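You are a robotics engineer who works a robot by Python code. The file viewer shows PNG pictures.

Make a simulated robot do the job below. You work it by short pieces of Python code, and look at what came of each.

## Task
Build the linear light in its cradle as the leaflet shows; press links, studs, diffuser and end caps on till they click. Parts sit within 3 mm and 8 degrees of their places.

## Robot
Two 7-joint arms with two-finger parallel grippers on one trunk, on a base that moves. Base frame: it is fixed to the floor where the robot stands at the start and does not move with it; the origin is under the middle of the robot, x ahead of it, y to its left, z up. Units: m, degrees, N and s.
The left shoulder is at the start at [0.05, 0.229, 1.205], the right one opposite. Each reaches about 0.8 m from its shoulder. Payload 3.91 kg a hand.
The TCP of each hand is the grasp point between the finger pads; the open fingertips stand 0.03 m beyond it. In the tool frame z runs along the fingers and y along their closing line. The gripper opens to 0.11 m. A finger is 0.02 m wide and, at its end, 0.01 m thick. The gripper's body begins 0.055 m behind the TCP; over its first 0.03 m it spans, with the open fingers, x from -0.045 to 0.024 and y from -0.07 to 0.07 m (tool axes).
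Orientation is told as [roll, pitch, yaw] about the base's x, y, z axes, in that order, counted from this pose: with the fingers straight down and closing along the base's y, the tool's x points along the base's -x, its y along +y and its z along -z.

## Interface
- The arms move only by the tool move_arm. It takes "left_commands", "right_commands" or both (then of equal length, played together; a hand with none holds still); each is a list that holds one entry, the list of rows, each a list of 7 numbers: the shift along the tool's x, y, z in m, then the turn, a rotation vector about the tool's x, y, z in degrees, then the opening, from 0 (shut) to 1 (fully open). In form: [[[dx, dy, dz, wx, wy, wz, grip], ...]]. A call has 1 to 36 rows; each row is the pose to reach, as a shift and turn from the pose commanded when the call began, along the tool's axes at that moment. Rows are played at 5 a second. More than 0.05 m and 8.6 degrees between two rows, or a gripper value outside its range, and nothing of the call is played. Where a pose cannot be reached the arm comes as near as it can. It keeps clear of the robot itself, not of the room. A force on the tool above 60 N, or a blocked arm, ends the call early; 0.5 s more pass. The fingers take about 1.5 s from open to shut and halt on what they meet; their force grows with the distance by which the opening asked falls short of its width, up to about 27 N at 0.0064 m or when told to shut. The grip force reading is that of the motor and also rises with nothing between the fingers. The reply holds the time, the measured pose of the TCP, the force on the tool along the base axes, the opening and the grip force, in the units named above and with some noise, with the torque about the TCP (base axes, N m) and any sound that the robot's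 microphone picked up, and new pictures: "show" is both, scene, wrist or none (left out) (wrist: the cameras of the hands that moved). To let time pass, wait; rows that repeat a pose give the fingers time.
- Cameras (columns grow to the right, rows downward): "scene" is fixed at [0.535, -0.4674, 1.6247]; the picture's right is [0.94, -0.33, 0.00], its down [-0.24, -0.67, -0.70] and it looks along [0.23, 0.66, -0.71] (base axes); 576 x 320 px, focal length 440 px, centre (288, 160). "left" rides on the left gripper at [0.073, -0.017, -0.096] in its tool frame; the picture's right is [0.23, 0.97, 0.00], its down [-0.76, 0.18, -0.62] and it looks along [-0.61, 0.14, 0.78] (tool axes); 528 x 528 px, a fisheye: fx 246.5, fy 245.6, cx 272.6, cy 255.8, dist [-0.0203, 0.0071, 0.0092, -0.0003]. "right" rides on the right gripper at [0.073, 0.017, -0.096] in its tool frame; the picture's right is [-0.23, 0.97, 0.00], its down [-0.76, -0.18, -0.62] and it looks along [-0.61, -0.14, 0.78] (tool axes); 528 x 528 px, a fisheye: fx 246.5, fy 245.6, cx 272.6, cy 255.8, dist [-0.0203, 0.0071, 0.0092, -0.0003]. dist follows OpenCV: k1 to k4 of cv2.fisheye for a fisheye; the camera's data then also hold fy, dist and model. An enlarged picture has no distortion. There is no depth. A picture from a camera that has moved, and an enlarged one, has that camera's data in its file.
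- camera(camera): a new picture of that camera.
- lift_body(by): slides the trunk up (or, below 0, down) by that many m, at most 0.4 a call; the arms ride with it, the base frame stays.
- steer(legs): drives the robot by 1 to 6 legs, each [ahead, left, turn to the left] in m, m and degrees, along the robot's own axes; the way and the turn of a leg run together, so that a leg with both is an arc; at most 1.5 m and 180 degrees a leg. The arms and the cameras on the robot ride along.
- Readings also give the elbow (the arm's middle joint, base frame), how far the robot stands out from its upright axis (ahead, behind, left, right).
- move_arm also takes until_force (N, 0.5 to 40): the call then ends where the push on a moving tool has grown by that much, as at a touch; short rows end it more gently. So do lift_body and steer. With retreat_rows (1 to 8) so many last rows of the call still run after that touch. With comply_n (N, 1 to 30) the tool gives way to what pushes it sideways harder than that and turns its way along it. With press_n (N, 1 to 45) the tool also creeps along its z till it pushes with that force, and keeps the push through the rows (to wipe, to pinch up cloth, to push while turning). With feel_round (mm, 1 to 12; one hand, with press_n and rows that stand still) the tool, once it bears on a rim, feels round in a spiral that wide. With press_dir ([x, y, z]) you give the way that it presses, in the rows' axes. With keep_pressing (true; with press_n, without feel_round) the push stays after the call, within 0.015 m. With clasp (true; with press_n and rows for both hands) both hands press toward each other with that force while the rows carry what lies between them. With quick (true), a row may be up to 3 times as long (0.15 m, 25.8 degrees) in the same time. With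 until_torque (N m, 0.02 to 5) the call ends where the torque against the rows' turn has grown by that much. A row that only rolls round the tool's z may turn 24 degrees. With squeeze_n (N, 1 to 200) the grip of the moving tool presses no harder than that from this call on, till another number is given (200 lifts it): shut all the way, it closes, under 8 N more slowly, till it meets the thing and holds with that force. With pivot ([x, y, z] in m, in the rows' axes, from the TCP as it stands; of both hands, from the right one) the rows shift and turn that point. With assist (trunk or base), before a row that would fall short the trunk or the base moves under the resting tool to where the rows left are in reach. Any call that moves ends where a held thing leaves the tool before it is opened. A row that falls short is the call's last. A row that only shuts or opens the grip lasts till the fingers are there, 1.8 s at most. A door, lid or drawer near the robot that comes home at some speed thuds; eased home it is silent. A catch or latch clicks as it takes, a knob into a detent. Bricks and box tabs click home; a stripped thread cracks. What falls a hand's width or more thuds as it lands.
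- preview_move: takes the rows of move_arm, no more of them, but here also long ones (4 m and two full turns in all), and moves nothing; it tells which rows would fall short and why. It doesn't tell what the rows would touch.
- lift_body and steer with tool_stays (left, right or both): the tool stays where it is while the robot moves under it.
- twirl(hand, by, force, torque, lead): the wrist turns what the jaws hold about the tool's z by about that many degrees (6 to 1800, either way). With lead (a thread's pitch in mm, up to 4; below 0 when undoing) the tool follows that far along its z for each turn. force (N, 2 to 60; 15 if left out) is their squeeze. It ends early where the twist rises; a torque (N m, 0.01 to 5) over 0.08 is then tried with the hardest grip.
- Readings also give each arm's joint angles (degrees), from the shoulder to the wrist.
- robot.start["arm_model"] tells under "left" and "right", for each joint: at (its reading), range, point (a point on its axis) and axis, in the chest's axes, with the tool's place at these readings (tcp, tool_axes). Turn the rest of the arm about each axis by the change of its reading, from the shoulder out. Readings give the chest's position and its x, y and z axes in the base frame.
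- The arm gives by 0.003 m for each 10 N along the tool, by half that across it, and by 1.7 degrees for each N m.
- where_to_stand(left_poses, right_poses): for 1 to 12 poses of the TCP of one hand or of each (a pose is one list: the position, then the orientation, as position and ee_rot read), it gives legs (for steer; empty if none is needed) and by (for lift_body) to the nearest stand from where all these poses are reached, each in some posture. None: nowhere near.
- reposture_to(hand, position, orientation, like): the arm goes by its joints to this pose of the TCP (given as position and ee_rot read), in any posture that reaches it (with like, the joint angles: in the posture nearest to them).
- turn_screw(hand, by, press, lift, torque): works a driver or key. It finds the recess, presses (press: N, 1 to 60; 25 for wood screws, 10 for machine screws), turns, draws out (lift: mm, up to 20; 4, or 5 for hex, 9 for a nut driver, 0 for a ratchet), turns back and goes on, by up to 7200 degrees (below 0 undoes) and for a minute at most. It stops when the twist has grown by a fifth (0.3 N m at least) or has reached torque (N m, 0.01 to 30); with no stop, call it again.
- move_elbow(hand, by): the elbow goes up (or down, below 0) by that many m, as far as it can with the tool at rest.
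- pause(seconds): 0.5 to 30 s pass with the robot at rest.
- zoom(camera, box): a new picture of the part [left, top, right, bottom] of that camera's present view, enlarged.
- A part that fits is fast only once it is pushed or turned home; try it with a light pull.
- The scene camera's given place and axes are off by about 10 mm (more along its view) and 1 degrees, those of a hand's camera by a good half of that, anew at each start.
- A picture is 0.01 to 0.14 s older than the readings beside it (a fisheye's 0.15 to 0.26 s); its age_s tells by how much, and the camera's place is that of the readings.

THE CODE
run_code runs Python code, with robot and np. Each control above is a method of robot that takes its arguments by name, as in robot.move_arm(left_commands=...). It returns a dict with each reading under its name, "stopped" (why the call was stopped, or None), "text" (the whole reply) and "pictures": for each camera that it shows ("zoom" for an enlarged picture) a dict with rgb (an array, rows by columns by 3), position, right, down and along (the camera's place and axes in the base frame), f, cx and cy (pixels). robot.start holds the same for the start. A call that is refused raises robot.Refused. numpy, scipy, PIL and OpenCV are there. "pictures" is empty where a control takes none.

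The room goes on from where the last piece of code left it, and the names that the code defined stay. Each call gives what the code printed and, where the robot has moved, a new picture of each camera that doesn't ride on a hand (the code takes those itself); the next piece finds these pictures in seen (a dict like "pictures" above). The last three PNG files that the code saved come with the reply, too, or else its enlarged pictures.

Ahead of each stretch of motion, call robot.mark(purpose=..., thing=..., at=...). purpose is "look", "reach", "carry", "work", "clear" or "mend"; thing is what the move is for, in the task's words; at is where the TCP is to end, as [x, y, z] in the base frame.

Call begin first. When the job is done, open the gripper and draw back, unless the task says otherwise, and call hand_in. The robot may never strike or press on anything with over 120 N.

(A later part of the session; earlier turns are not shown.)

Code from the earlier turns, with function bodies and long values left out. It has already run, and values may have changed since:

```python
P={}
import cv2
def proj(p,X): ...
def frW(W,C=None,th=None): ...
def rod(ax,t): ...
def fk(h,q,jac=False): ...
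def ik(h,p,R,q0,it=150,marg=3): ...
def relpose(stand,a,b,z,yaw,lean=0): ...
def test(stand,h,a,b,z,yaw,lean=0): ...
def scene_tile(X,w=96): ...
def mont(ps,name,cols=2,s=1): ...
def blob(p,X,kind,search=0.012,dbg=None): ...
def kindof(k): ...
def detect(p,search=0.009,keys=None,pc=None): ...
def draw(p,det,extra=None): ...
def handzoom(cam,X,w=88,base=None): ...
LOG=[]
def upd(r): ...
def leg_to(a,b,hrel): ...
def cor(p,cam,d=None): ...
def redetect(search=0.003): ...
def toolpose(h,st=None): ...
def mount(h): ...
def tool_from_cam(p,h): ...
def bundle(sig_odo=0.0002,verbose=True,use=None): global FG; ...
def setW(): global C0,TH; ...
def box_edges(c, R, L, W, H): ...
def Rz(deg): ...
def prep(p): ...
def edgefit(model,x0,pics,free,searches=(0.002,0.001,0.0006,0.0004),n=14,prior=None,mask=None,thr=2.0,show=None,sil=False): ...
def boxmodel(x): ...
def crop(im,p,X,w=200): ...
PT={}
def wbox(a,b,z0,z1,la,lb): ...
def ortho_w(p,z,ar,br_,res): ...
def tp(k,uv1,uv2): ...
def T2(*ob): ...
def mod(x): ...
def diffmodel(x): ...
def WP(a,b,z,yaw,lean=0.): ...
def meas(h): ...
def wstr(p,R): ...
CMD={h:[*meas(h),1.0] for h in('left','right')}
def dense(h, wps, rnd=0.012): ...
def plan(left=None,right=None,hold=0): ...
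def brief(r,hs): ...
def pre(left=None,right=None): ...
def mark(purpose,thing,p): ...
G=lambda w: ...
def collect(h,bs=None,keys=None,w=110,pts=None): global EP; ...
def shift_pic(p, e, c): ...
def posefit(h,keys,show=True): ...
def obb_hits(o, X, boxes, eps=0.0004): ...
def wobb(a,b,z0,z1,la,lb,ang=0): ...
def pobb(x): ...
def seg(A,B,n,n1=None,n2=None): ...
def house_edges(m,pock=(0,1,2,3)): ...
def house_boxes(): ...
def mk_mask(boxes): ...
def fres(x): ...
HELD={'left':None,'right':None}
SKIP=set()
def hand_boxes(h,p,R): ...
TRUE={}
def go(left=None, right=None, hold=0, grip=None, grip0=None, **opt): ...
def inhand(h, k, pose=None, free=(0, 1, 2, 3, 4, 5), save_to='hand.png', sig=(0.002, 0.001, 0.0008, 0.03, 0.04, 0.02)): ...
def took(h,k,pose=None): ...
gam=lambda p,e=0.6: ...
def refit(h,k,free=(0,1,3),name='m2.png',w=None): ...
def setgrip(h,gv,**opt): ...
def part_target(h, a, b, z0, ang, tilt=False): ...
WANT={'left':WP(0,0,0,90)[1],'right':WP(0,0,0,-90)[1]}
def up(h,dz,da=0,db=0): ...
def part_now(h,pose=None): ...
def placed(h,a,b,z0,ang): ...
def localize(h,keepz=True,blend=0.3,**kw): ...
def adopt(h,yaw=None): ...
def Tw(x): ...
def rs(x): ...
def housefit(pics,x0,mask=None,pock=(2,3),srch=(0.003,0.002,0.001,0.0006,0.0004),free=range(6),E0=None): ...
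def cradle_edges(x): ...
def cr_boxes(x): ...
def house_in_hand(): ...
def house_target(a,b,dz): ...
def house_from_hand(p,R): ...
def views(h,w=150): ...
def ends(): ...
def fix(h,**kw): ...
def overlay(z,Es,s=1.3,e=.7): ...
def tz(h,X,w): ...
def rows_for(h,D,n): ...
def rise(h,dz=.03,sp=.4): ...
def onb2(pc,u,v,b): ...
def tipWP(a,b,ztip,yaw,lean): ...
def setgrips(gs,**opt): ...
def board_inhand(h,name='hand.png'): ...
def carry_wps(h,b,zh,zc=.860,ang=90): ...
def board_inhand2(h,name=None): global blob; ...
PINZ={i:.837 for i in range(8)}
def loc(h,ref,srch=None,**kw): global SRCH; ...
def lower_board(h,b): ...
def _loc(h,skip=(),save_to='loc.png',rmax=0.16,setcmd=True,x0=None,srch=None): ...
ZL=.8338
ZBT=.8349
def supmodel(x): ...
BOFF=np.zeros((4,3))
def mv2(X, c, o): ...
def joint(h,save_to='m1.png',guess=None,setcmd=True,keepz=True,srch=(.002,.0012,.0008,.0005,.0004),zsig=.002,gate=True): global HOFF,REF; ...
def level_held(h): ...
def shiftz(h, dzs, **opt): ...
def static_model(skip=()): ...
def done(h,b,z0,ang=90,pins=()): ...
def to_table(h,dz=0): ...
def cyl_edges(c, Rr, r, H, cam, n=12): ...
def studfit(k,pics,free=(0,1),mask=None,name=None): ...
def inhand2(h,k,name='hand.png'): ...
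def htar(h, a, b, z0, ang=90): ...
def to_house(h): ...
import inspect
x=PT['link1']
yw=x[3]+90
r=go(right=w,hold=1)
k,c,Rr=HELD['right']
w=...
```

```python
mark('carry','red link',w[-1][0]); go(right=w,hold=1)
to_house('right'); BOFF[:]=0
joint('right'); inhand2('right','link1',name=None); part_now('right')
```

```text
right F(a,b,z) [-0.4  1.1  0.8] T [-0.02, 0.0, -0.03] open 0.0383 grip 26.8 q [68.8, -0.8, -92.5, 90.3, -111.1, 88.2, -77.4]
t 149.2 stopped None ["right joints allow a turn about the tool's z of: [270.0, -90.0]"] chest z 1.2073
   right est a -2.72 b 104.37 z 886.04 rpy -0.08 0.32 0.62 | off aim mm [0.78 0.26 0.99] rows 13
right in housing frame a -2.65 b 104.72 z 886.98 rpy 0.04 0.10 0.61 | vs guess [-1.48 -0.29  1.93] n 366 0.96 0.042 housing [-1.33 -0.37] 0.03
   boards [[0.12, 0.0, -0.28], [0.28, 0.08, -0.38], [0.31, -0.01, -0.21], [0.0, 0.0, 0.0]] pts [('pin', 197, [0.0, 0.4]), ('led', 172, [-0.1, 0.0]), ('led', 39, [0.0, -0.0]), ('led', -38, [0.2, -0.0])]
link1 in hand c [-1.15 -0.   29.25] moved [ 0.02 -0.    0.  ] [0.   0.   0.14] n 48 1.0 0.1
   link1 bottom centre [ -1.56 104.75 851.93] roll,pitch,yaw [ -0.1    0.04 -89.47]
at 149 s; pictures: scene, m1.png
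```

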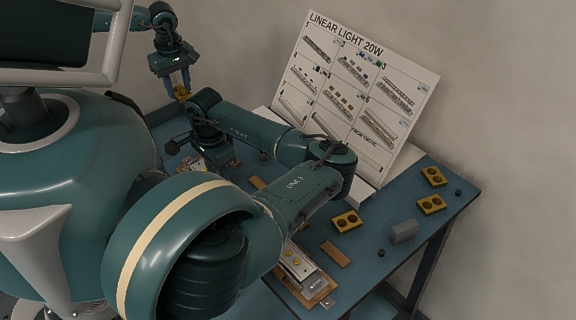

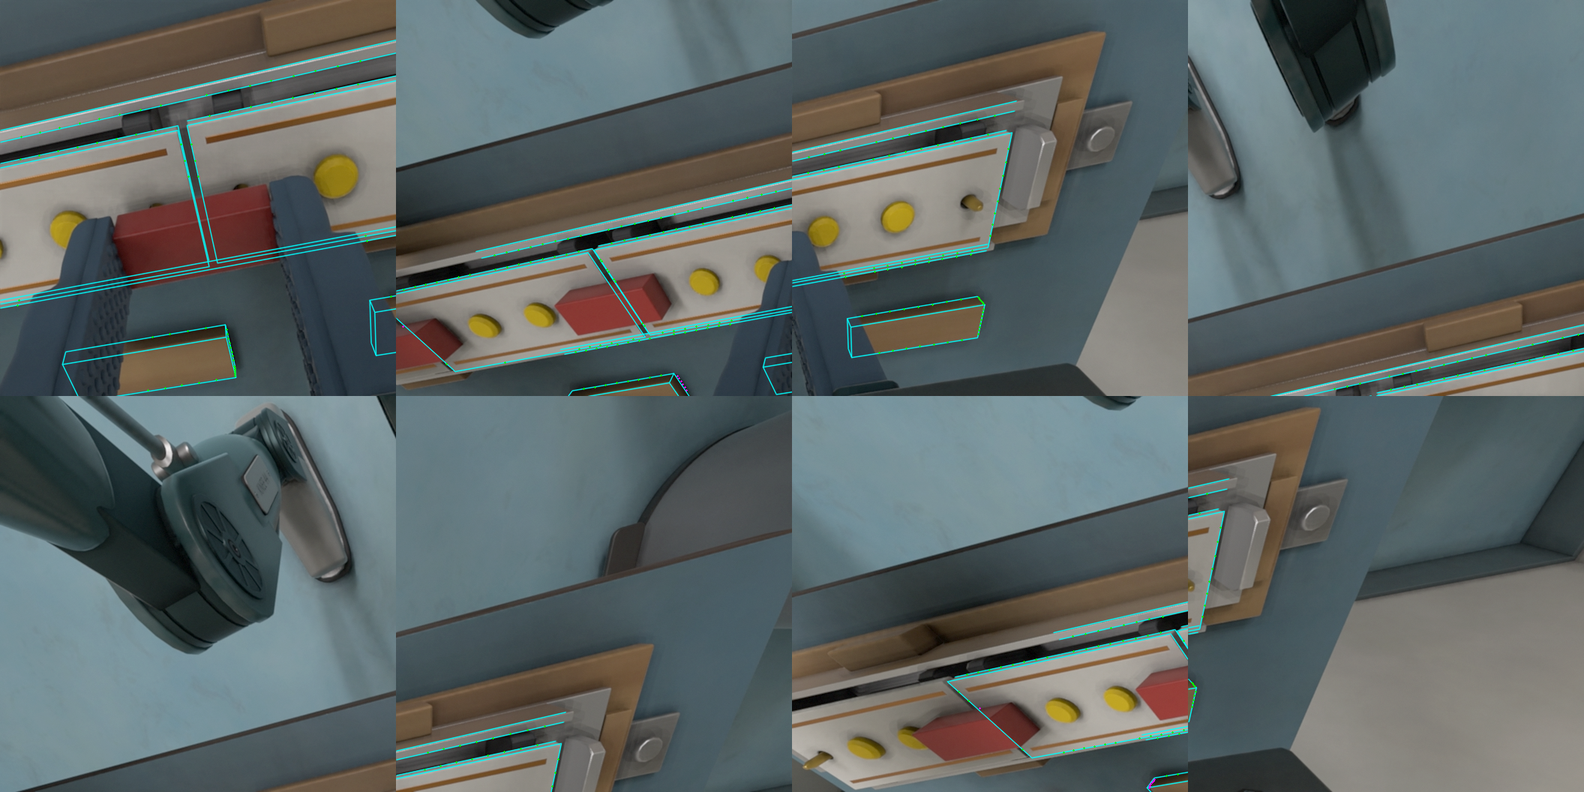

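```python
w=[(*part_target('right',0,.105,.845,90),0,.05),(*part_target('right',0,.105,ZBT-.001,90),0,.08)]
mark('work','red link',w[-1][0]); r=go(right=w,until_force=7); print(r.get('heard'))
```

```text
right F(a,b,z) [-2.  -0.5  4. ] T [-0.05, 0.04, -0.02] open 0.0383 grip 26.9 q [67.6, -0.9, -93.6, 88.8, -112.1, 86.5, -77.8]
t 151.0 stopped None ["right joints allow a turn about the tool's z of: [280.0, -100.0]", 'heard: snap'] chest z 1.2073
   right est a -1.20 b 105.87 z 871.43 rpy 0.22 0.10 0.22 | off aim mm [-0.05  0.87  2.48] rows 8
snap
at 151 s; pictures: scene
```

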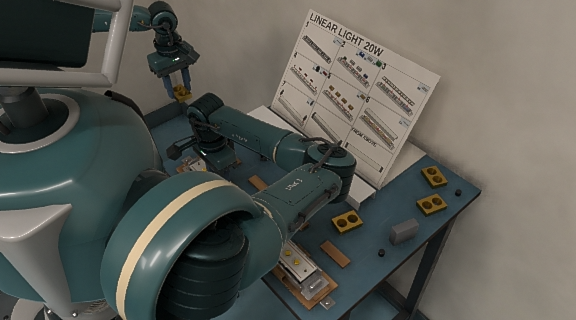

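```python
def presspull(h,d=.004,pull=2.3,k=2400):
    r=shiftz(h,[-d/2,-d,-d,-d]); F=r[h+'_mean force']; print('press',F, r.get('heard'))
    dz=(F[2]+pull)/k
    r=shiftz(h,[dz*.6,dz,dz,dz]); print('pull',r[h+'_mean force'],r.get('heard')); return r
presspull('right')
for i in (1,2): PINZ.pop(i,None)
g=part_target('right',0,.105,ZBT,90)
joint('right',setcmd=False,guess=g); part_now('right')
```

```text
right F(a,b,z) [-1.8 -2.2 14.1] T [-0.14, 0.01, -0.05] open 0.0383 grip 26.8 q [67.6, -1.0, -93.6, 88.6, -112.1, 86.5, -77.9]
t 151.9 stopped None ["right joints allow a turn about the tool's z of: [270.0, -100.0]"] chest z 1.2071
press [-0.07, -2.31, 13.14] None
right F(a,b,z) [-0.5 -0.3 -2.6] T [0.0, 0.03, 0.01] open 0.0383 grip 27.1 q [67.7, -1.0, -93.6, 88.8, -112.1, 86.6, -77.6]
t 152.8 stopped None ["right joints allow a turn about the tool's z of: [280.0, -100.0]"] chest z 1.2063
pull [-0.24, 0.29, -1.4] None
right in housing frame a -0.81 b 105.39 z 870.45 rpy 0.10 0.30 0.20 | vs guess [0.34 0.39 0.5 ] n 347 0.89 0.054 housing [-0.78 -0.31] 0.07
   boards [[0.09, -0.05, -0.3], [0.35, 0.0, -0.33], [0.44, -0.14, -0.17], [0.0, 0.0, 0.0]] pts [('pin', 197, [-0.0, 0.4]), ('led', 172, [-0.1, 0.0]), ('led', 39, [0.0, 0.0]), ('led', -38, [0.2, -0.0])]
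   link1 bottom centre [  0.16 105.46 835.39] roll,pitch,yaw [ -0.3    0.1  -89.89]
at 153 s; pictures: scene, m1.png
```

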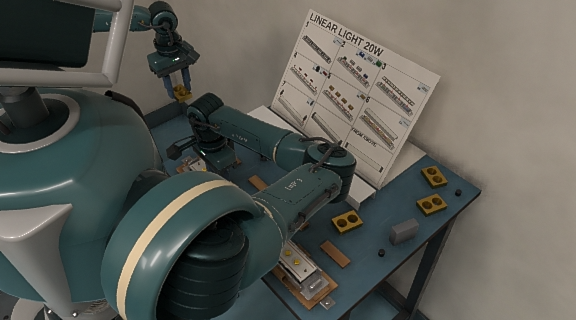

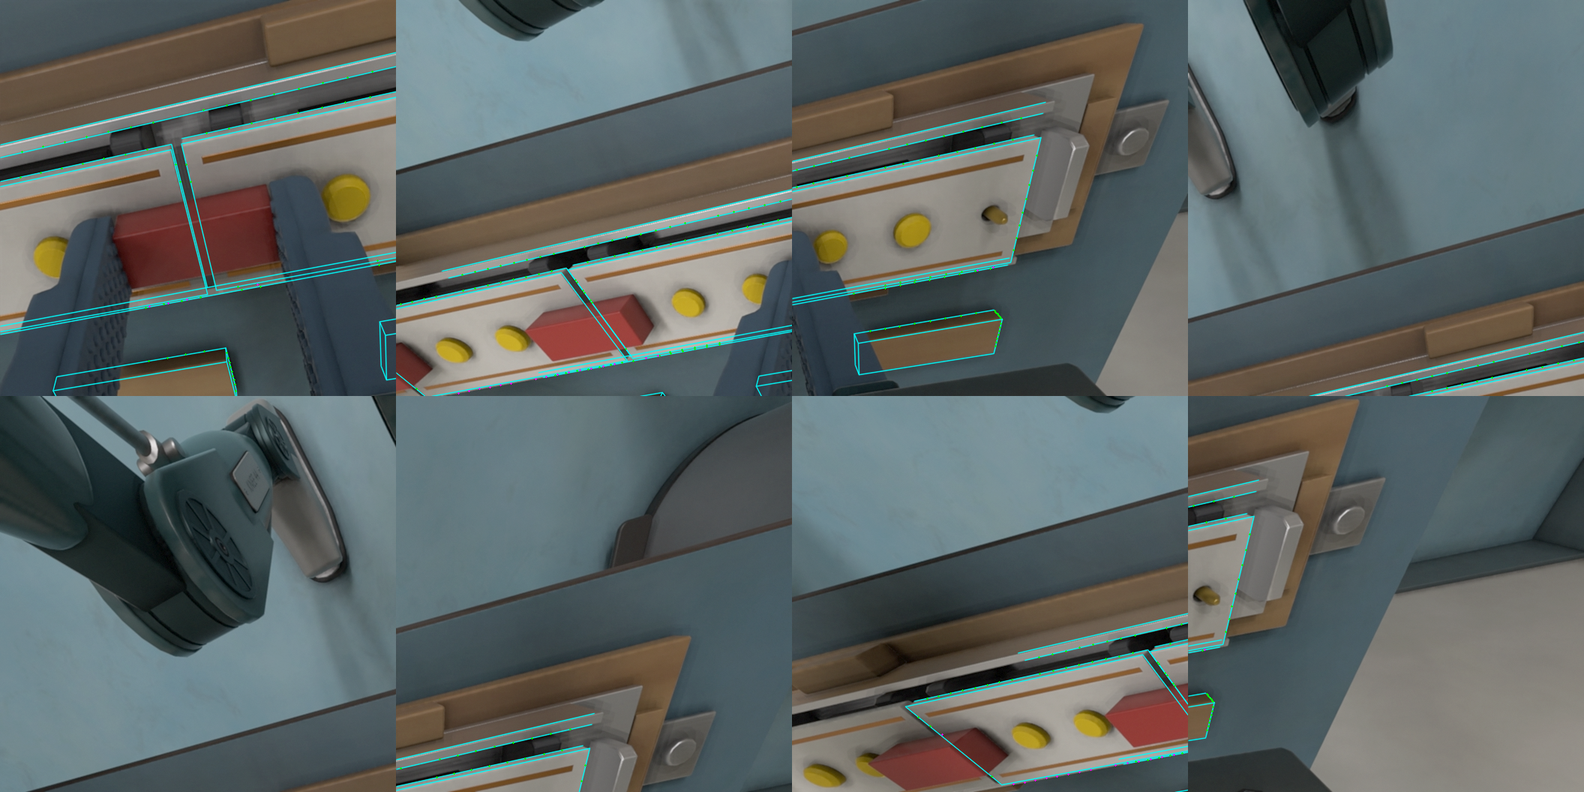

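```python
to_table('right',.0007)
mark('clear','red link',up('right',.03)[0])
setgrip('right',G(.046)); done('right',.105,ZBT,pins=(1,2))
x=PT['stud1']
for yw in (0,-45,-90):
    w=[(*up('right',.035),G(.046),.5),(*WP(x[0]-.02,x[1]+.04,.90,yw),G(.035)),(*WP(x[0],x[1],.885,yw),G(.032)),(*WP(x[0],x[1],.834,yw),G(.032)),(*WP(x[0],x[1],.89,yw),G(.032)),(*WP(0,-.1975,.90,yw),G(.032)),(*WP(0,-.1975,.87,yw),G(.032))]
    pre(right=w)
```

```text
right F(a,b,z) [-0.  -0.6  0.2] T [0.03, 0.01, -0.03] open 0.0459 grip 0.1 q [67.8, -1.0, -93.5, 88.9, -112.0, 86.7, -77.7]
t 153.4 stopped None ["right joints allow a turn about the tool's z of: [280.0, -100.0]", 'heard: pop'] chest z 1.2065
22 every row is in reach
22 every row is in reach
25 every row is in reach
at 153 s; pictures: scene
```

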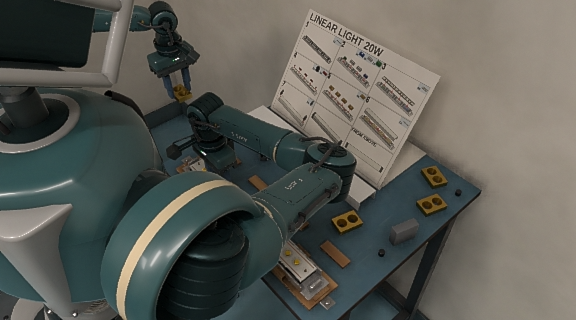

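```python
print(LOG[-1]); 
for i,l in enumerate(LOG):
    if 'heard' in l: print(i,[s for s in l.split('\n') if 'heard' in s or s.startswith('t')][:3])
joint('right',setcmd=False,guess=g,save_to=None)
zs=[tz('right',frW([0,b,.84]),88) for b in (.105,0,-.105)]
mont([gam(z,.7) for z in zs],'m1.png',3,1)
mont([overlay(z,boxmodel(PT[k]),1) for z,k in zip(zs,('link1','link3','link2'))],'m2.png',3,1)
```

```text
t: 153.4
left_position: [0.5829, 0.5455, 0.9297]
left_ee_rot: [-0.1, 0.1, 109.9]
left_wrist_force: [0.3, 0.4, -0.2]
left_mean force: [0.18, 0.32, 0.05]
left_torque: [-0.03, 0.0, 0.02]
left_opening: 0.0394
left_grip_force: 27.3
left_joint angles: [82.8, 60.9, -95.3, 88.5, -93.3, 78.1, -73.4]
left_elbow: [0.2884, 0.5086, 1.1829]
right_position: [0.6068, 0.2394, 0.8736]
right_ee_rot: [-0.1, 0.2, 20.3]
right_wrist_force: [0.2, -0.6, 0.2]
right_mean force: [0.02, 0.04, -1.41]
right_torque: [0.03, 0.01, -0.03]
right_opening: 0.0459
right_grip_force: 0.1
right_joint angles: [67.8, -1.0, -93.5, 88.9, -112.0, 86.7, -77.7]
right_elbow: [0.755, -0.0214, 1.0884]
right joints allow a turn about the tool's z of: [280.0, -100.0]
trunk travel left (down, up): [-0.427, 0.076]
robot x, y, heading: [0.3605, -0.0249, 31.2]
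stands out: [0.545, 0.295, 0.552, 0.295]
chest position: [0.3594, -0.0228, 1.2065]
chest axes: [[0.8545, 0.5195, 0.0], [-0.5195, 0.8545, 0.0], [0.0, 0.0, 1.0]]
heard: pop
62 ['t: 123.7', 'trunk travel left (down, up): [-0.427, 0.076]', 'heard: snap']
71 ['t: 137.8', 'trunk travel left (down, up): [-0.427, 0.076]', 'heard: snap']
79 ['t: 151.0', 'trunk travel left (down, up): [-0.427, 0.076]', 'heard: snap']
82 ['t: 153.4', 'trunk travel left (down, up): [-0.427, 0.076]', 'heard: pop']
right in housing frame a -0.75 b 105.45 z 871.22 rpy 0.14 0.36 -0.16 | vs guess [0.4  0.45 1.27] n 342 0.89 0.047 housing [-0.58 -0.22] 0.05
   boards [[0.1, -0.08, -0.3], [0.35, -0.04, -0.32], [0.44, -0.19, -0.17], [0.0, 0.0, 0.0]] pts [('pin', 197, [0.0, 0.4]), ('led', 172, [-0.1, 0.0]), ('led', 39, [0.0, 0.0]), ('led', -38, [0.2, -0.0])]
at 153 s; pictures: m1.png, m2.png
```

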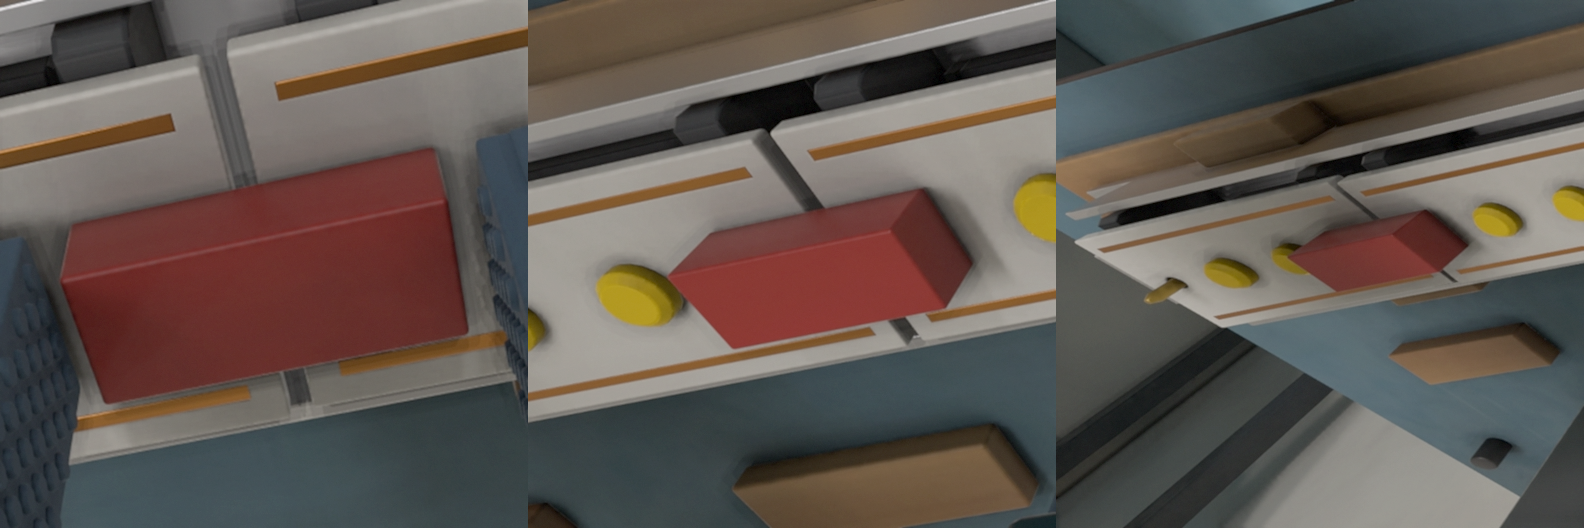

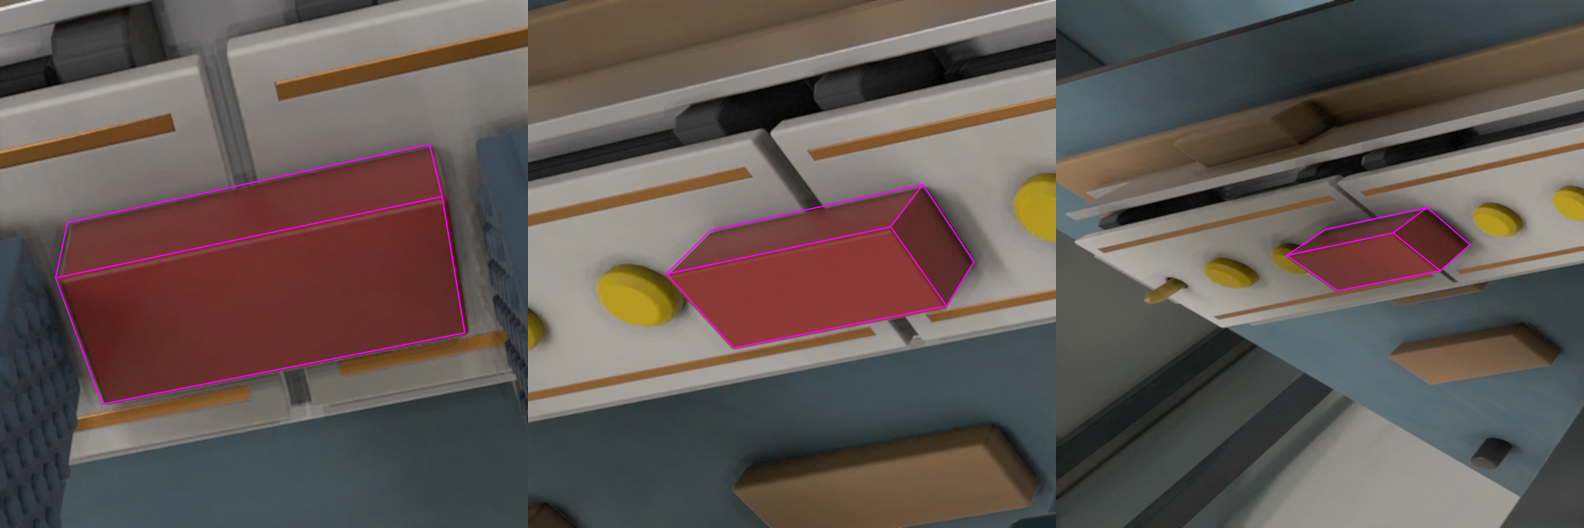

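```python
to_table('right',0)
mark('mend','red link',CMD['right'][0])
r=setgrip('right',0,squeeze_n=27); print(r.get('heard'),r.get('right_mean force'))
took('right','link1',TRUE['right']); k,c,Rr=HELD['right']; HELD['right']=(k,c*[1,0,1],Rr); level_held('right'); print(HELD['right'][1])
r=shiftz('right',[.001,.001,.001,.001]); print(r['right_mean force'],r.get('heard'))
```

```text
right F(a,b,z) [ 0.6 -0.6  1. ] T [-0.04, 0.0, -0.03] open 0.038 grip 26.8 q [67.8, -1.0, -93.5, 88.9, -112.0, 86.7, -77.3]
t 154.2 stopped None ["right joints allow a turn about the tool's z of: [280.0, -100.0]", 'heard: snap'] chest z 1.2065
snap [0.24, -0.26, 0.77]
[-0.0009 -0.      0.0305]
right F(a,b,z) [ 0.8  0.9 -3.1] T [-0.01, -0.01, -0.01] open 0.038 grip 26.8 q [67.8, -0.9, -93.5, 88.9, -112.0, 86.7, -77.3]
t 155.1 stopped None ["right joints allow a turn about the tool's z of: [280.0, -100.0]"] chest z 1.2064
[-0.46, 0.29, -1.34] None
at 155 s; pictures: scene
```

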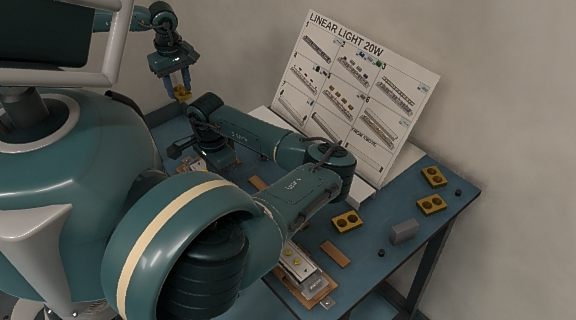

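```python
mark('work','red link',up('right',-.002)[0])
r=shiftz('right',[-.003,-.006,-.006,-.006]); print(r['right_mean force'],r.get('heard')); F=r['right_mean force'][2]
dz=(F-2)/2400
r=shiftz('right',[dz,dz]); print(r.get('right_mean force'),r.get('heard'))
mark('clear','red link',up('right',.03)[0])
r=setgrip('right',G(.046)); print(r.get('heard'))
joint('right',setcmd=False,guess=g,save_to=None)
z=tz('right',frW([0,.105,.84]),88); mont([overlay(z,boxmodel(PT['link1']),1)],'m2.png',1,1)
```

```text
right F(a,b,z) [-0.2 -1.4 11.4] T [-0.08, -0.05, 0.0] open 0.038 grip 27.3 q [67.8, -1.0, -93.6, 88.7, -112.0, 86.6, -77.5]
t 156.0 stopped None ["right joints allow a turn about the tool's z of: [280.0, -100.0]"] chest z 1.2067
[0.22, -2.94, 10.89] None
right F(a,b,z) [ 0.1 -1.   4.2] T [-0.05, 0.0, -0.03] open 0.038 grip 27.1 q [67.8, -1.0, -93.6, 88.8, -111.9, 86.7, -77.4]
t 156.5 stopped None ["right joints allow a turn about the tool's z of: [280.0, -100.0]"] chest z 1.2059
None None
right F(a,b,z) [0.4 0.1 0.2] T [-0.01, 0.02, -0.02] open 0.0459 grip 0.1 q [67.8, -0.9, -93.6, 88.9, -111.9, 86.6, -77.3]
t 157.7 stopped None ["right joints allow a turn about the tool's z of: [280.0, -100.0]"] chest z 1.2061
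None
right in housing frame a -0.81 b 105.35 z 871.74 rpy 0.14 0.31 -0.04 | vs guess [0.33 0.35 1.79] n 344 0.89 0.051 housing [-0.31 -0.57] 0.01
   boards [[0.1, -0.1, -0.3], [0.35, -0.08, -0.34], [0.44, -0.21, -0.17], [0.0, 0.0, 0.0]] pts [('pin', 197, [0.1, 0.4]), ('led', 172, [-0.1, 0.0]), ('led', 39, [0.0, 0.0]), ('led', -38, [0.2, 0.0])]
at 158 s; pictures: scene, m2.png
```

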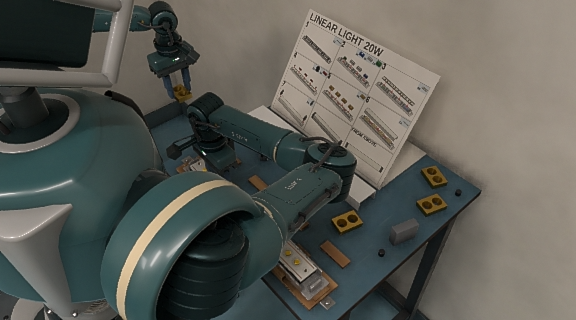

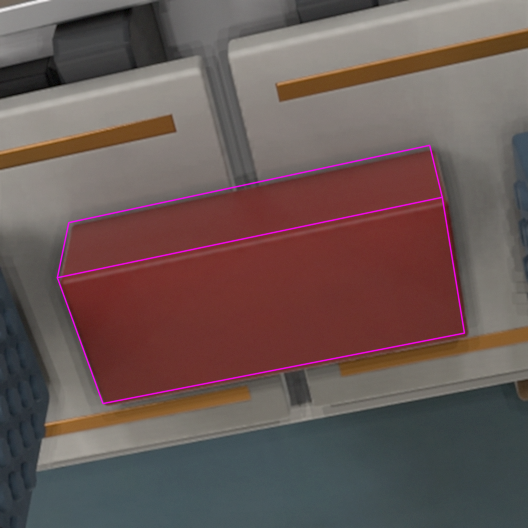

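```python
done('right',.105,ZBT); to_table('right',0)
x=PT['stud1']; yw=0
w=[(*up('right',.03),G(.046),.5),(*WP(x[0]-.03,x[1]+.06,.90,yw),G(.032)),(*WP(x[0],x[1],.885,yw),G(.030),.8),(*WP(x[0],x[1],.856,yw),G(.030),.4)]
mark('reach','black stud',w[-1][0]); r=go(right=w,hold=1); print(r.get('heard'))
loc('right','table'); studfit('stud1',[tz('right',frW([x[0],x[1],.803]),88)],name='m2.png')
```

```text
right F(a,b,z) [ 0.6  0.2 -0.2] T [0.01, -0.02, -0.01] open 0.0306 grip 0.0 q [68.2, 57.6, -90.6, 99.6, -105.3, 73.3, -124.3]
t 161.2 stopped None ["right joints allow a turn about the tool's z of: [300.0, -50.0]"] chest z 1.2061
   right est a 163.73 b -259.35 z 855.73 rpy 0.27 -0.11 0.06 | off aim mm [-1.27 -0.28 -0.27] rows 17
None
right true a 163.86 b -260.12 z 861.73 rpy -0.09 -0.90 0.23 | true-read [ 1.52 -1.11  3.81] true-cmd [-1.14 -1.05  5.73] n 159 0.93 0.149 pins [] []
Traceback (most recent call last):
  File "code107", line 5, in <module>
    loc('right','table'); studfit('stud1',[tz('right',frW([x[0],x[1],.803]),88)],name='m2.png')
    ~~~^^^^^^^^^^^^^^^^^
  File "code71", line 6, in loc
    return _locg(h,ref,**kw)
  File "code69", line 7, in loc
    CMD[h][0],CMD[h][1]=old; raise AssertionError('implausible fit')
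                             ^^^^^^^^^^^^^^^^^^^^^^^^^^^^^^^^^^^^^^^
AssertionError: implausible fit
at 161 s; pictures: scene, loc.png
```

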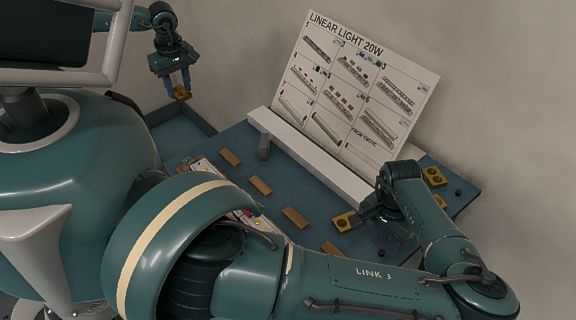

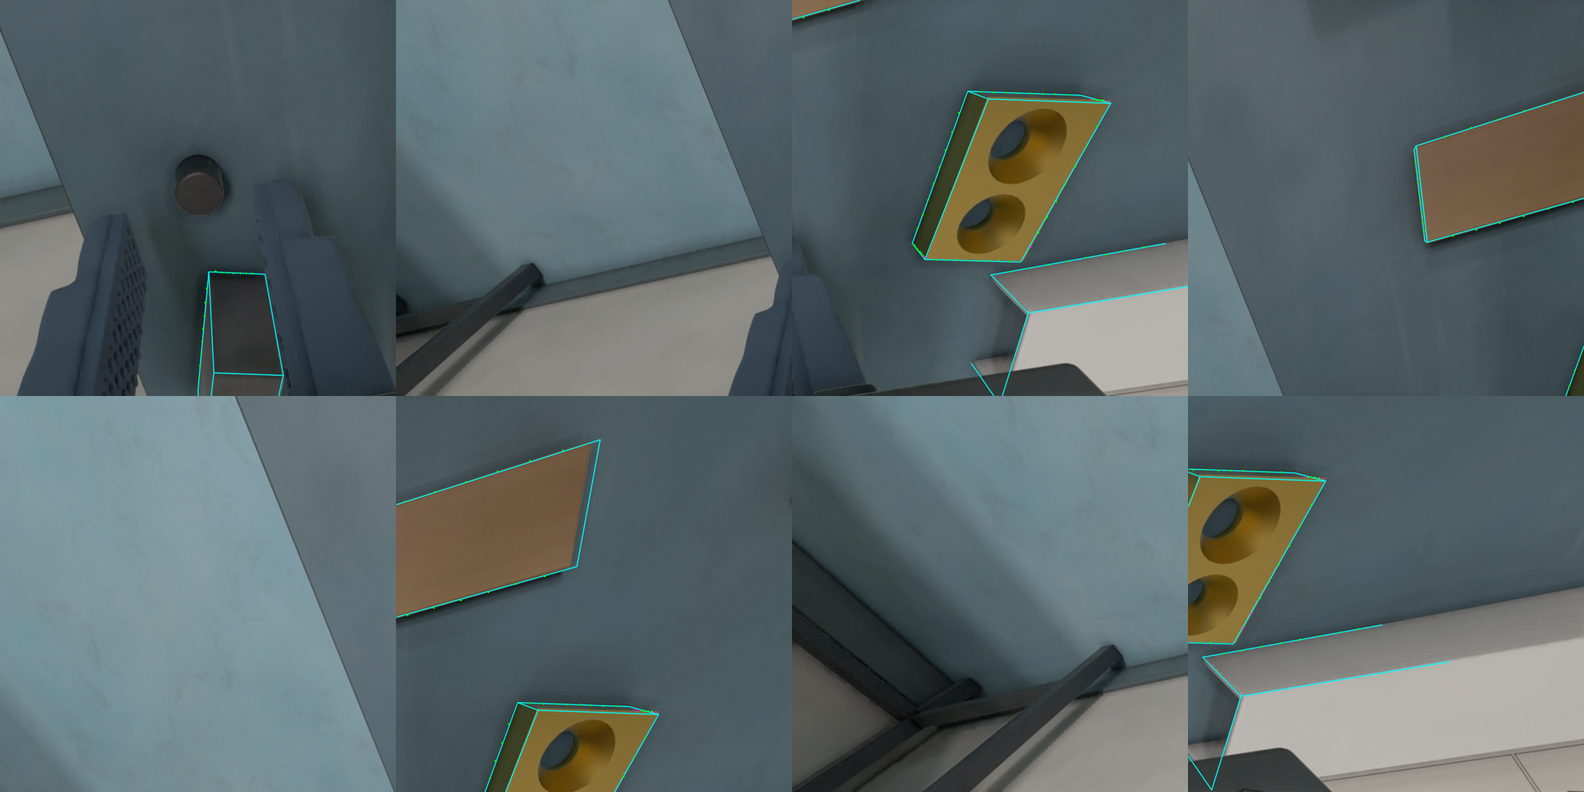

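```python
loc('right','table',gate=False,save_to=None,skip={'sup4'}|SKIP,setcmd=False) if 'skip' in inspect.signature(localize).parameters else None
studfit('stud1',[tz('right',frW([x[0],x[1],.803]),88)],name='m2.png')
```

```text
stud1 [ 165.3  -259.46  797.4     0.     13.37   13.37   12.37] 54 1.0 0.097
at 161 s; pictures: m2.png
```

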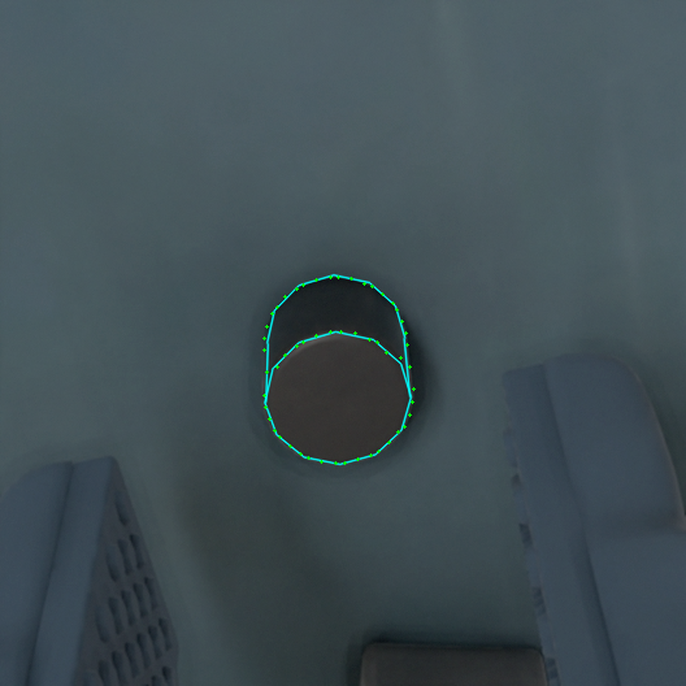

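```python
loc('right','table',gate=False,save_to=None); CMD['right'][0][2]=.858
x=PT['stud1']
w=[(*WP(x[0],x[1],ZL,0),G(.030),.25)]
mark('reach','black stud',w[-1][0]); r=go(right=w,hold=1)
assert abs(r['right_wrist_force'][2])<2
loc('right','table',save_to='m1.png',keepz=False); studfit('stud1',[tz('right',frW([x[0],x[1],.803]),88)],name='m2.png')
```

```text
right true a 163.84 b -260.12 z 861.74 rpy -0.09 -0.91 0.23 | true-read [ 1.51 -1.1   3.82] true-cmd [-1.15 -1.04  5.74] n 160 0.91 0.152 pins [] []
right F(a,b,z) [ 0.7  0.2 -0.8] T [-0.03, 0.04, 0.03] open 0.0306 grip 0.1 q [65.8, 56.0, -91.4, 97.0, -106.9, 70.5, -124.6]
t 162.5 stopped None ["right joints allow a turn about the tool's z of: [300.0, -50.0]"] chest z 1.2061
   right est a 164.08 b -259.94 z 836.92 rpy -0.02 -0.91 0.18 | off aim mm [-1.23 -0.49  3.12] rows 6
right true a 164.98 b -259.42 z 834.56 rpy -0.15 -0.71 0.22 | true-read [ 2.41 -0.57  1.46] true-cmd [-0.32  0.04  0.76] n 158 0.95 0.121 pins [] []
stud1 [ 165.38 -259.28  797.4     0.     13.37   13.37   12.37] 53 1.0 0.121
at 163 s; pictures: scene, m1.png, m2.png
```

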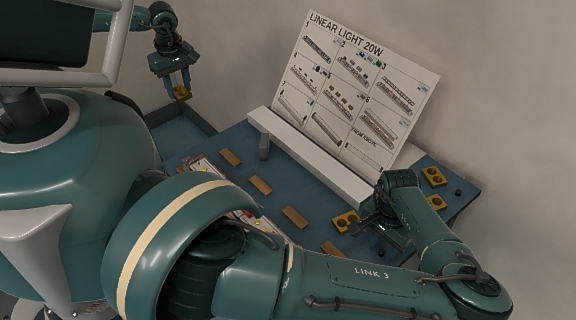

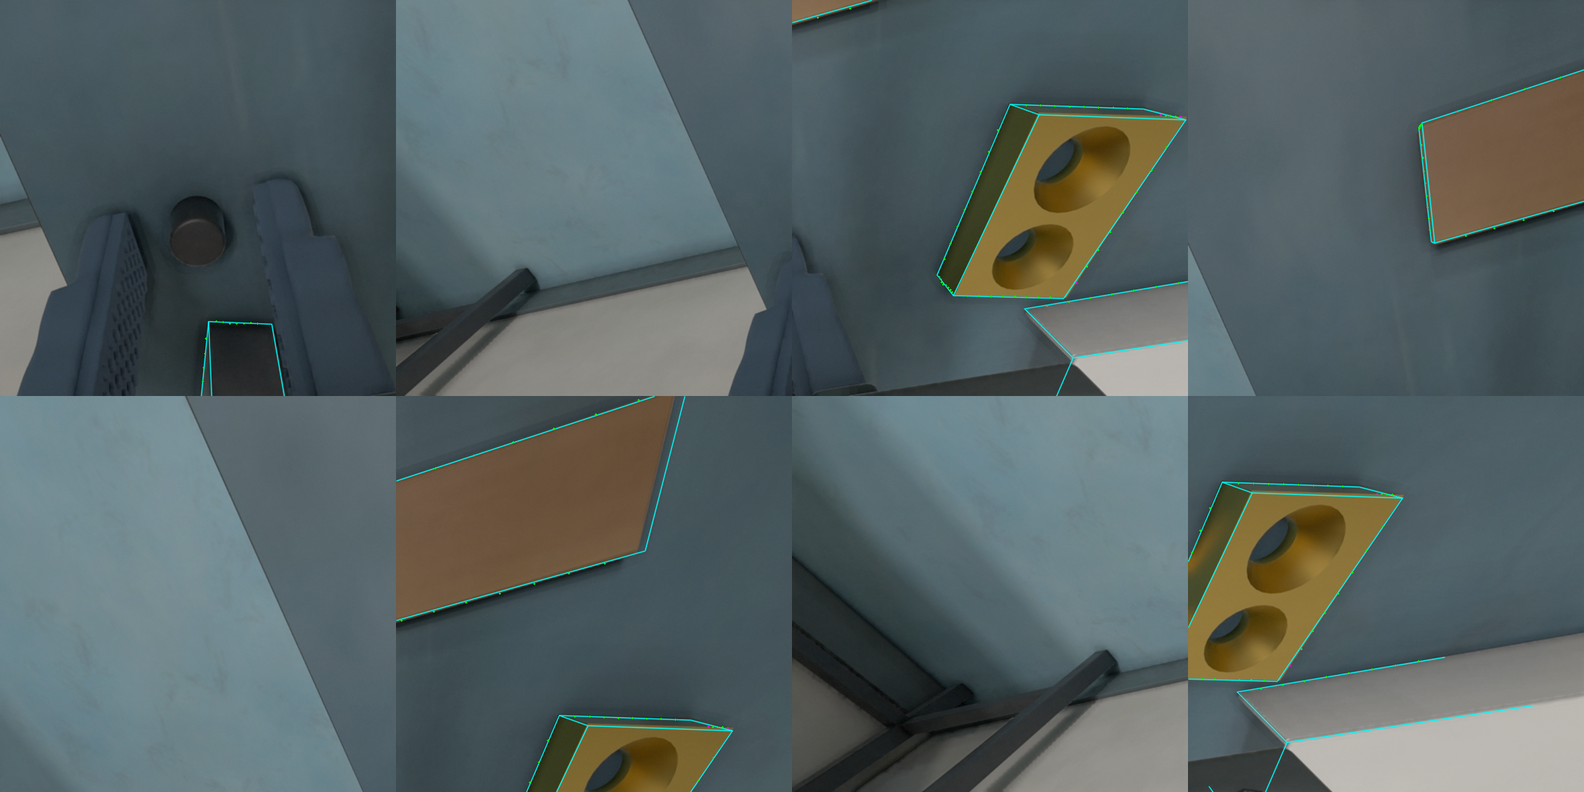

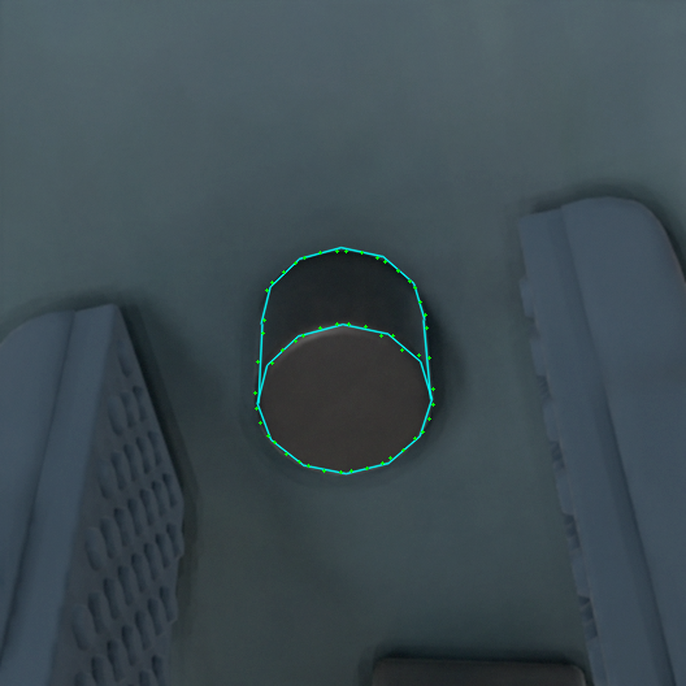

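```python
r=setgrip('right',0,squeeze_n=27)
loc('right','table',save_to=None,keepz=False)
x=PT['stud1']; studfit('stud1',[tz('right',frW([x[0],x[1],.803]),88)],name='m2.png')
took('right','stud1',TRUE['right']); print(HELD['right'][1]*1e3)
def studhand(h,name='hand.png'):
    k,c,Rr=HELD[h]; p,R=meas(h); base=cor(P[h],h); z=cor(handzoom(h,p+R@c,88,base),h); H=PT[k][6]; rad=PT[k][4]/2
    HB=hand_boxes(h,p,R)[:3]; HB=[(b[0],b[1],b[2]-np.array([.0015,.002,.001])) for b in HB]
    U=R@np.diag([1,-1,-1.])
    mod=lambda x:cyl_edges(p+R@(x+[0,0,H/2]),U,rad,H,z['position'])
    x,inf=edgefit(mod,c.copy(),[z],(0,1),searches=(.0015,.001,.0006,.0004),n=3,mask=mk_mask(HB),thr=1.5)
    print(k,'in hand',(x*1e3).round(2),'moved',((x-c)*1e3).round(2),inf['n'],round(inf['inl'],2),round(inf['med'],3)); HELD[h]=(k,x,Rr)
    if name: mont(inf['ims'],name,1,1.3)
level_held('right'); studhand('right')
```

```text
right F(a,b,z) [-0.7  0.2 -0.8] T [-0.01, -0.03, 0.0] open 0.0132 grip 27.0 q [65.9, 55.7, -91.4, 96.7, -106.9, 70.8, -124.3]
t 163.3 stopped None ["right joints allow a turn about the tool's z of: [300.0, -50.0]"] chest z 1.2061
right true a 165.48 b -258.71 z 832.65 rpy -0.31 -0.50 -0.10 | true-read [ 0.98 -0.78 -0.76] true-cmd [ 0.18  0.77 -1.92] n 148 0.95 0.124 pins [] []
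stud1 [ 165.97 -259.12  797.4     0.     13.37   13.37   12.37] 51 1.0 0.128
[-0.234  -0.2534 29.0665]
stud1 in hand [-0.19 -0.1  29.07] moved [0.04 0.15 0.  ] 33 1.0 0.115
at 163 s; pictures: scene, m2.png, hand.png
```

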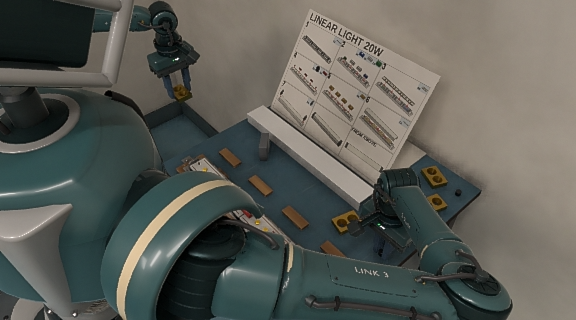

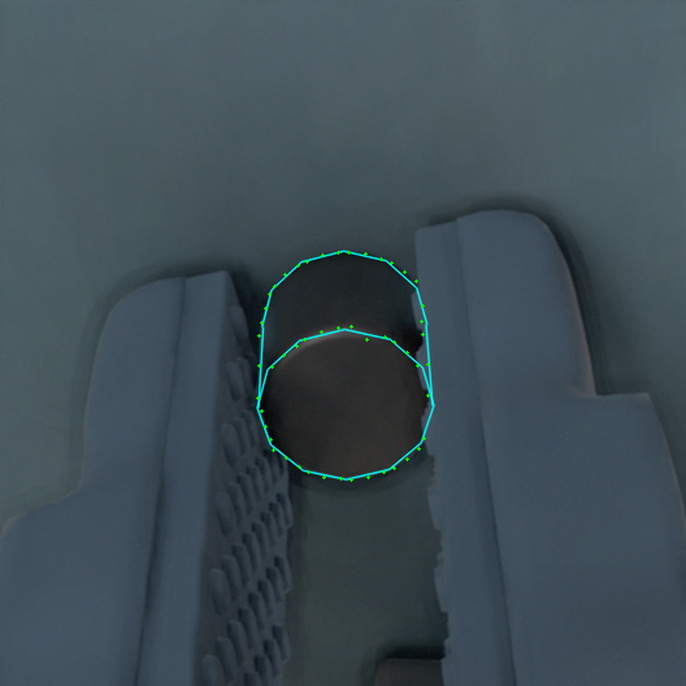

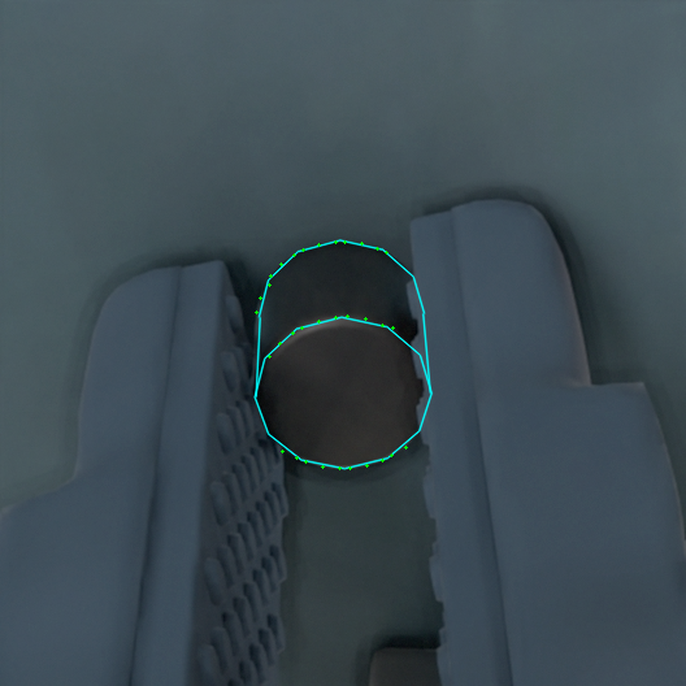

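```python
w=[(*up('right',.035),0,.6),(*htar('right',.05,-.215,.868,0),0),(*htar('right',0,-.1975,.870,0),0,.7),(*htar('right',0,-.1975,.857,0),0,.2)]
pre(right=w)
mark('carry','black stud',w[-1][0]); go(right=w,hold=2)
to_house('right'); BOFF[:]=0
joint('right'); studhand('right',None); part_now('right')
```

```text
11 every row is in reach
right F(a,b,z) [-0.1 -0.8 -0.2] T [0.02, -0.03, 0.01] open 0.0132 grip 27.2 q [66.6, 59.8, -93.9, 135.2, -115.6, 81.7, -90.6]
t 166.0 stopped None ["right joints allow a turn about the tool's z of: [270.0, -80.0]"] chest z 1.2046
   right est a -0.85 b -198.96 z 892.23 rpy -0.03 -0.32 -0.19 | off aim mm [-0.37 -0.99 -0.02] rows 13
right in housing frame a -0.18 b -197.83 z 892.44 rpy 0.21 -0.06 -0.16 | vs guess [ 0.01 -0.43  0.19] n 345 0.92 0.066 housing [-0.58 -0.45] -0.06
   boards [[-0.0, 0.0, 0.0], [-0.0, -0.0, 0.0], [0.15, -0.12, -0.02], [-0.43, 0.64, 0.37]] pts [('led', -66, [0.0, 0.0]), ('led', -144, [-0.1, 0.0])]
stud1 in hand [-0.1  -0.18 29.07] moved [ 0.09 -0.08  0.  ] 33 1.0 0.082
   stud1 bottom centre [  -0.04 -197.88  857.19] roll,pitch,yaw [ 0.21 -0.06 -0.06]
at 166 s; pictures: scene, m1.png
```

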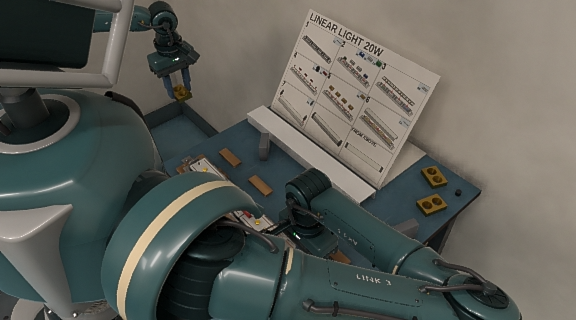

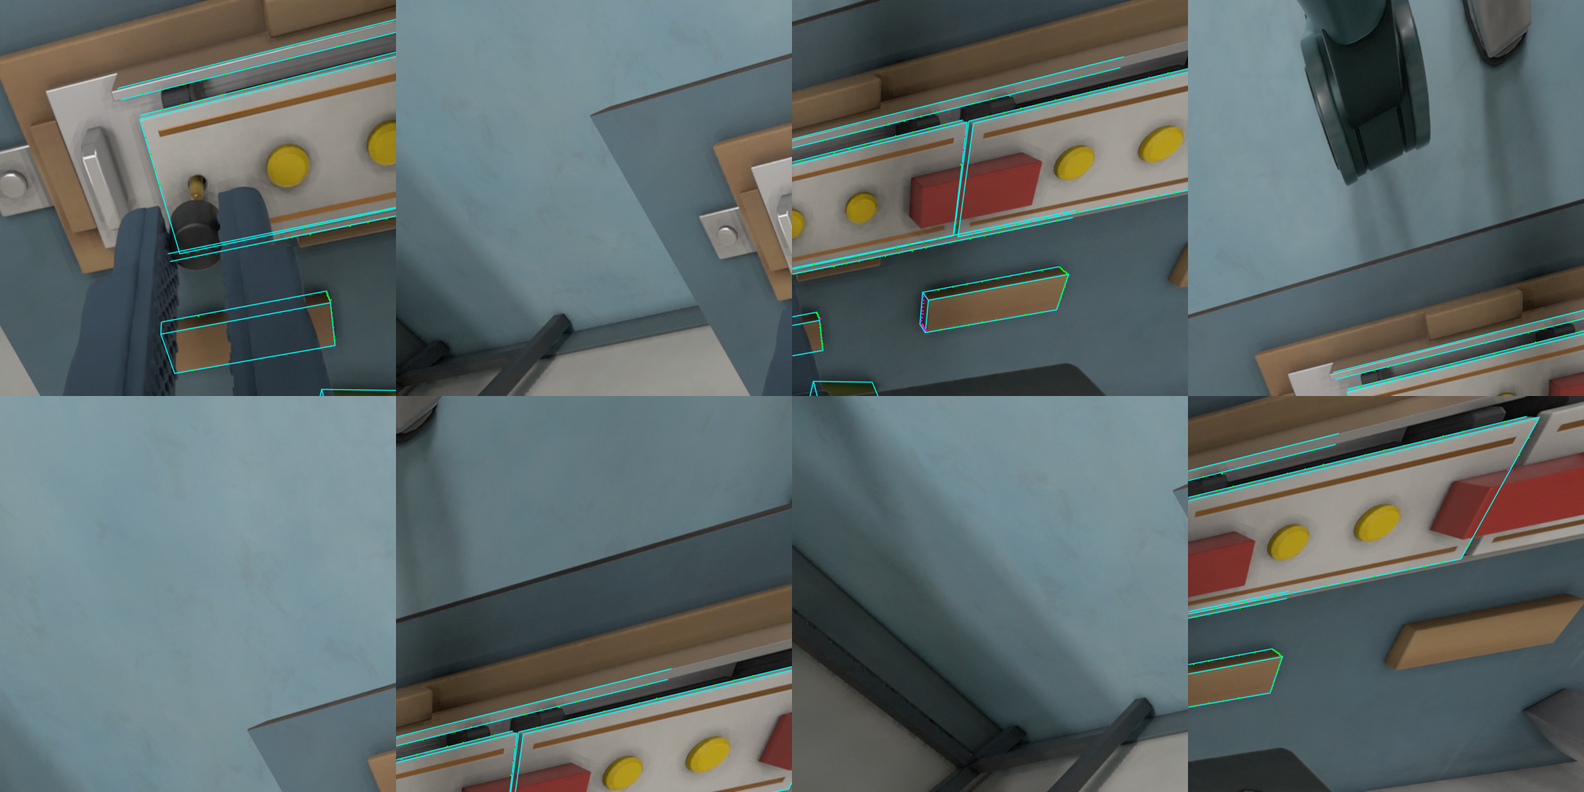

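```python
def pinview(h,b,name='m2.png'):
    z=tz(h,frW([0,b,.845]),88); im=cv2.resize(gam(z,.7),None,fx=2,fy=2,interpolation=cv2.INTER_CUBIC)
    for zz,rr in ((ZBT,.002),(.8435,.0015)):
        a=np.linspace(0,2*np.pi,24); uv=proj(z,np.array([frW([rr*np.cos(t),b+rr*np.sin(t),zz]) for t in a]))*2-.5
        cv2.polylines(im,[np.int32(uv*16)],True,(255,0,255),1,cv2.LINE_AA,4)
    mont([im[250:800,250:800]],name,1,1.6)
pinview('right',-.1975)
```

```text
at 166 s; pictures: m2.png
```

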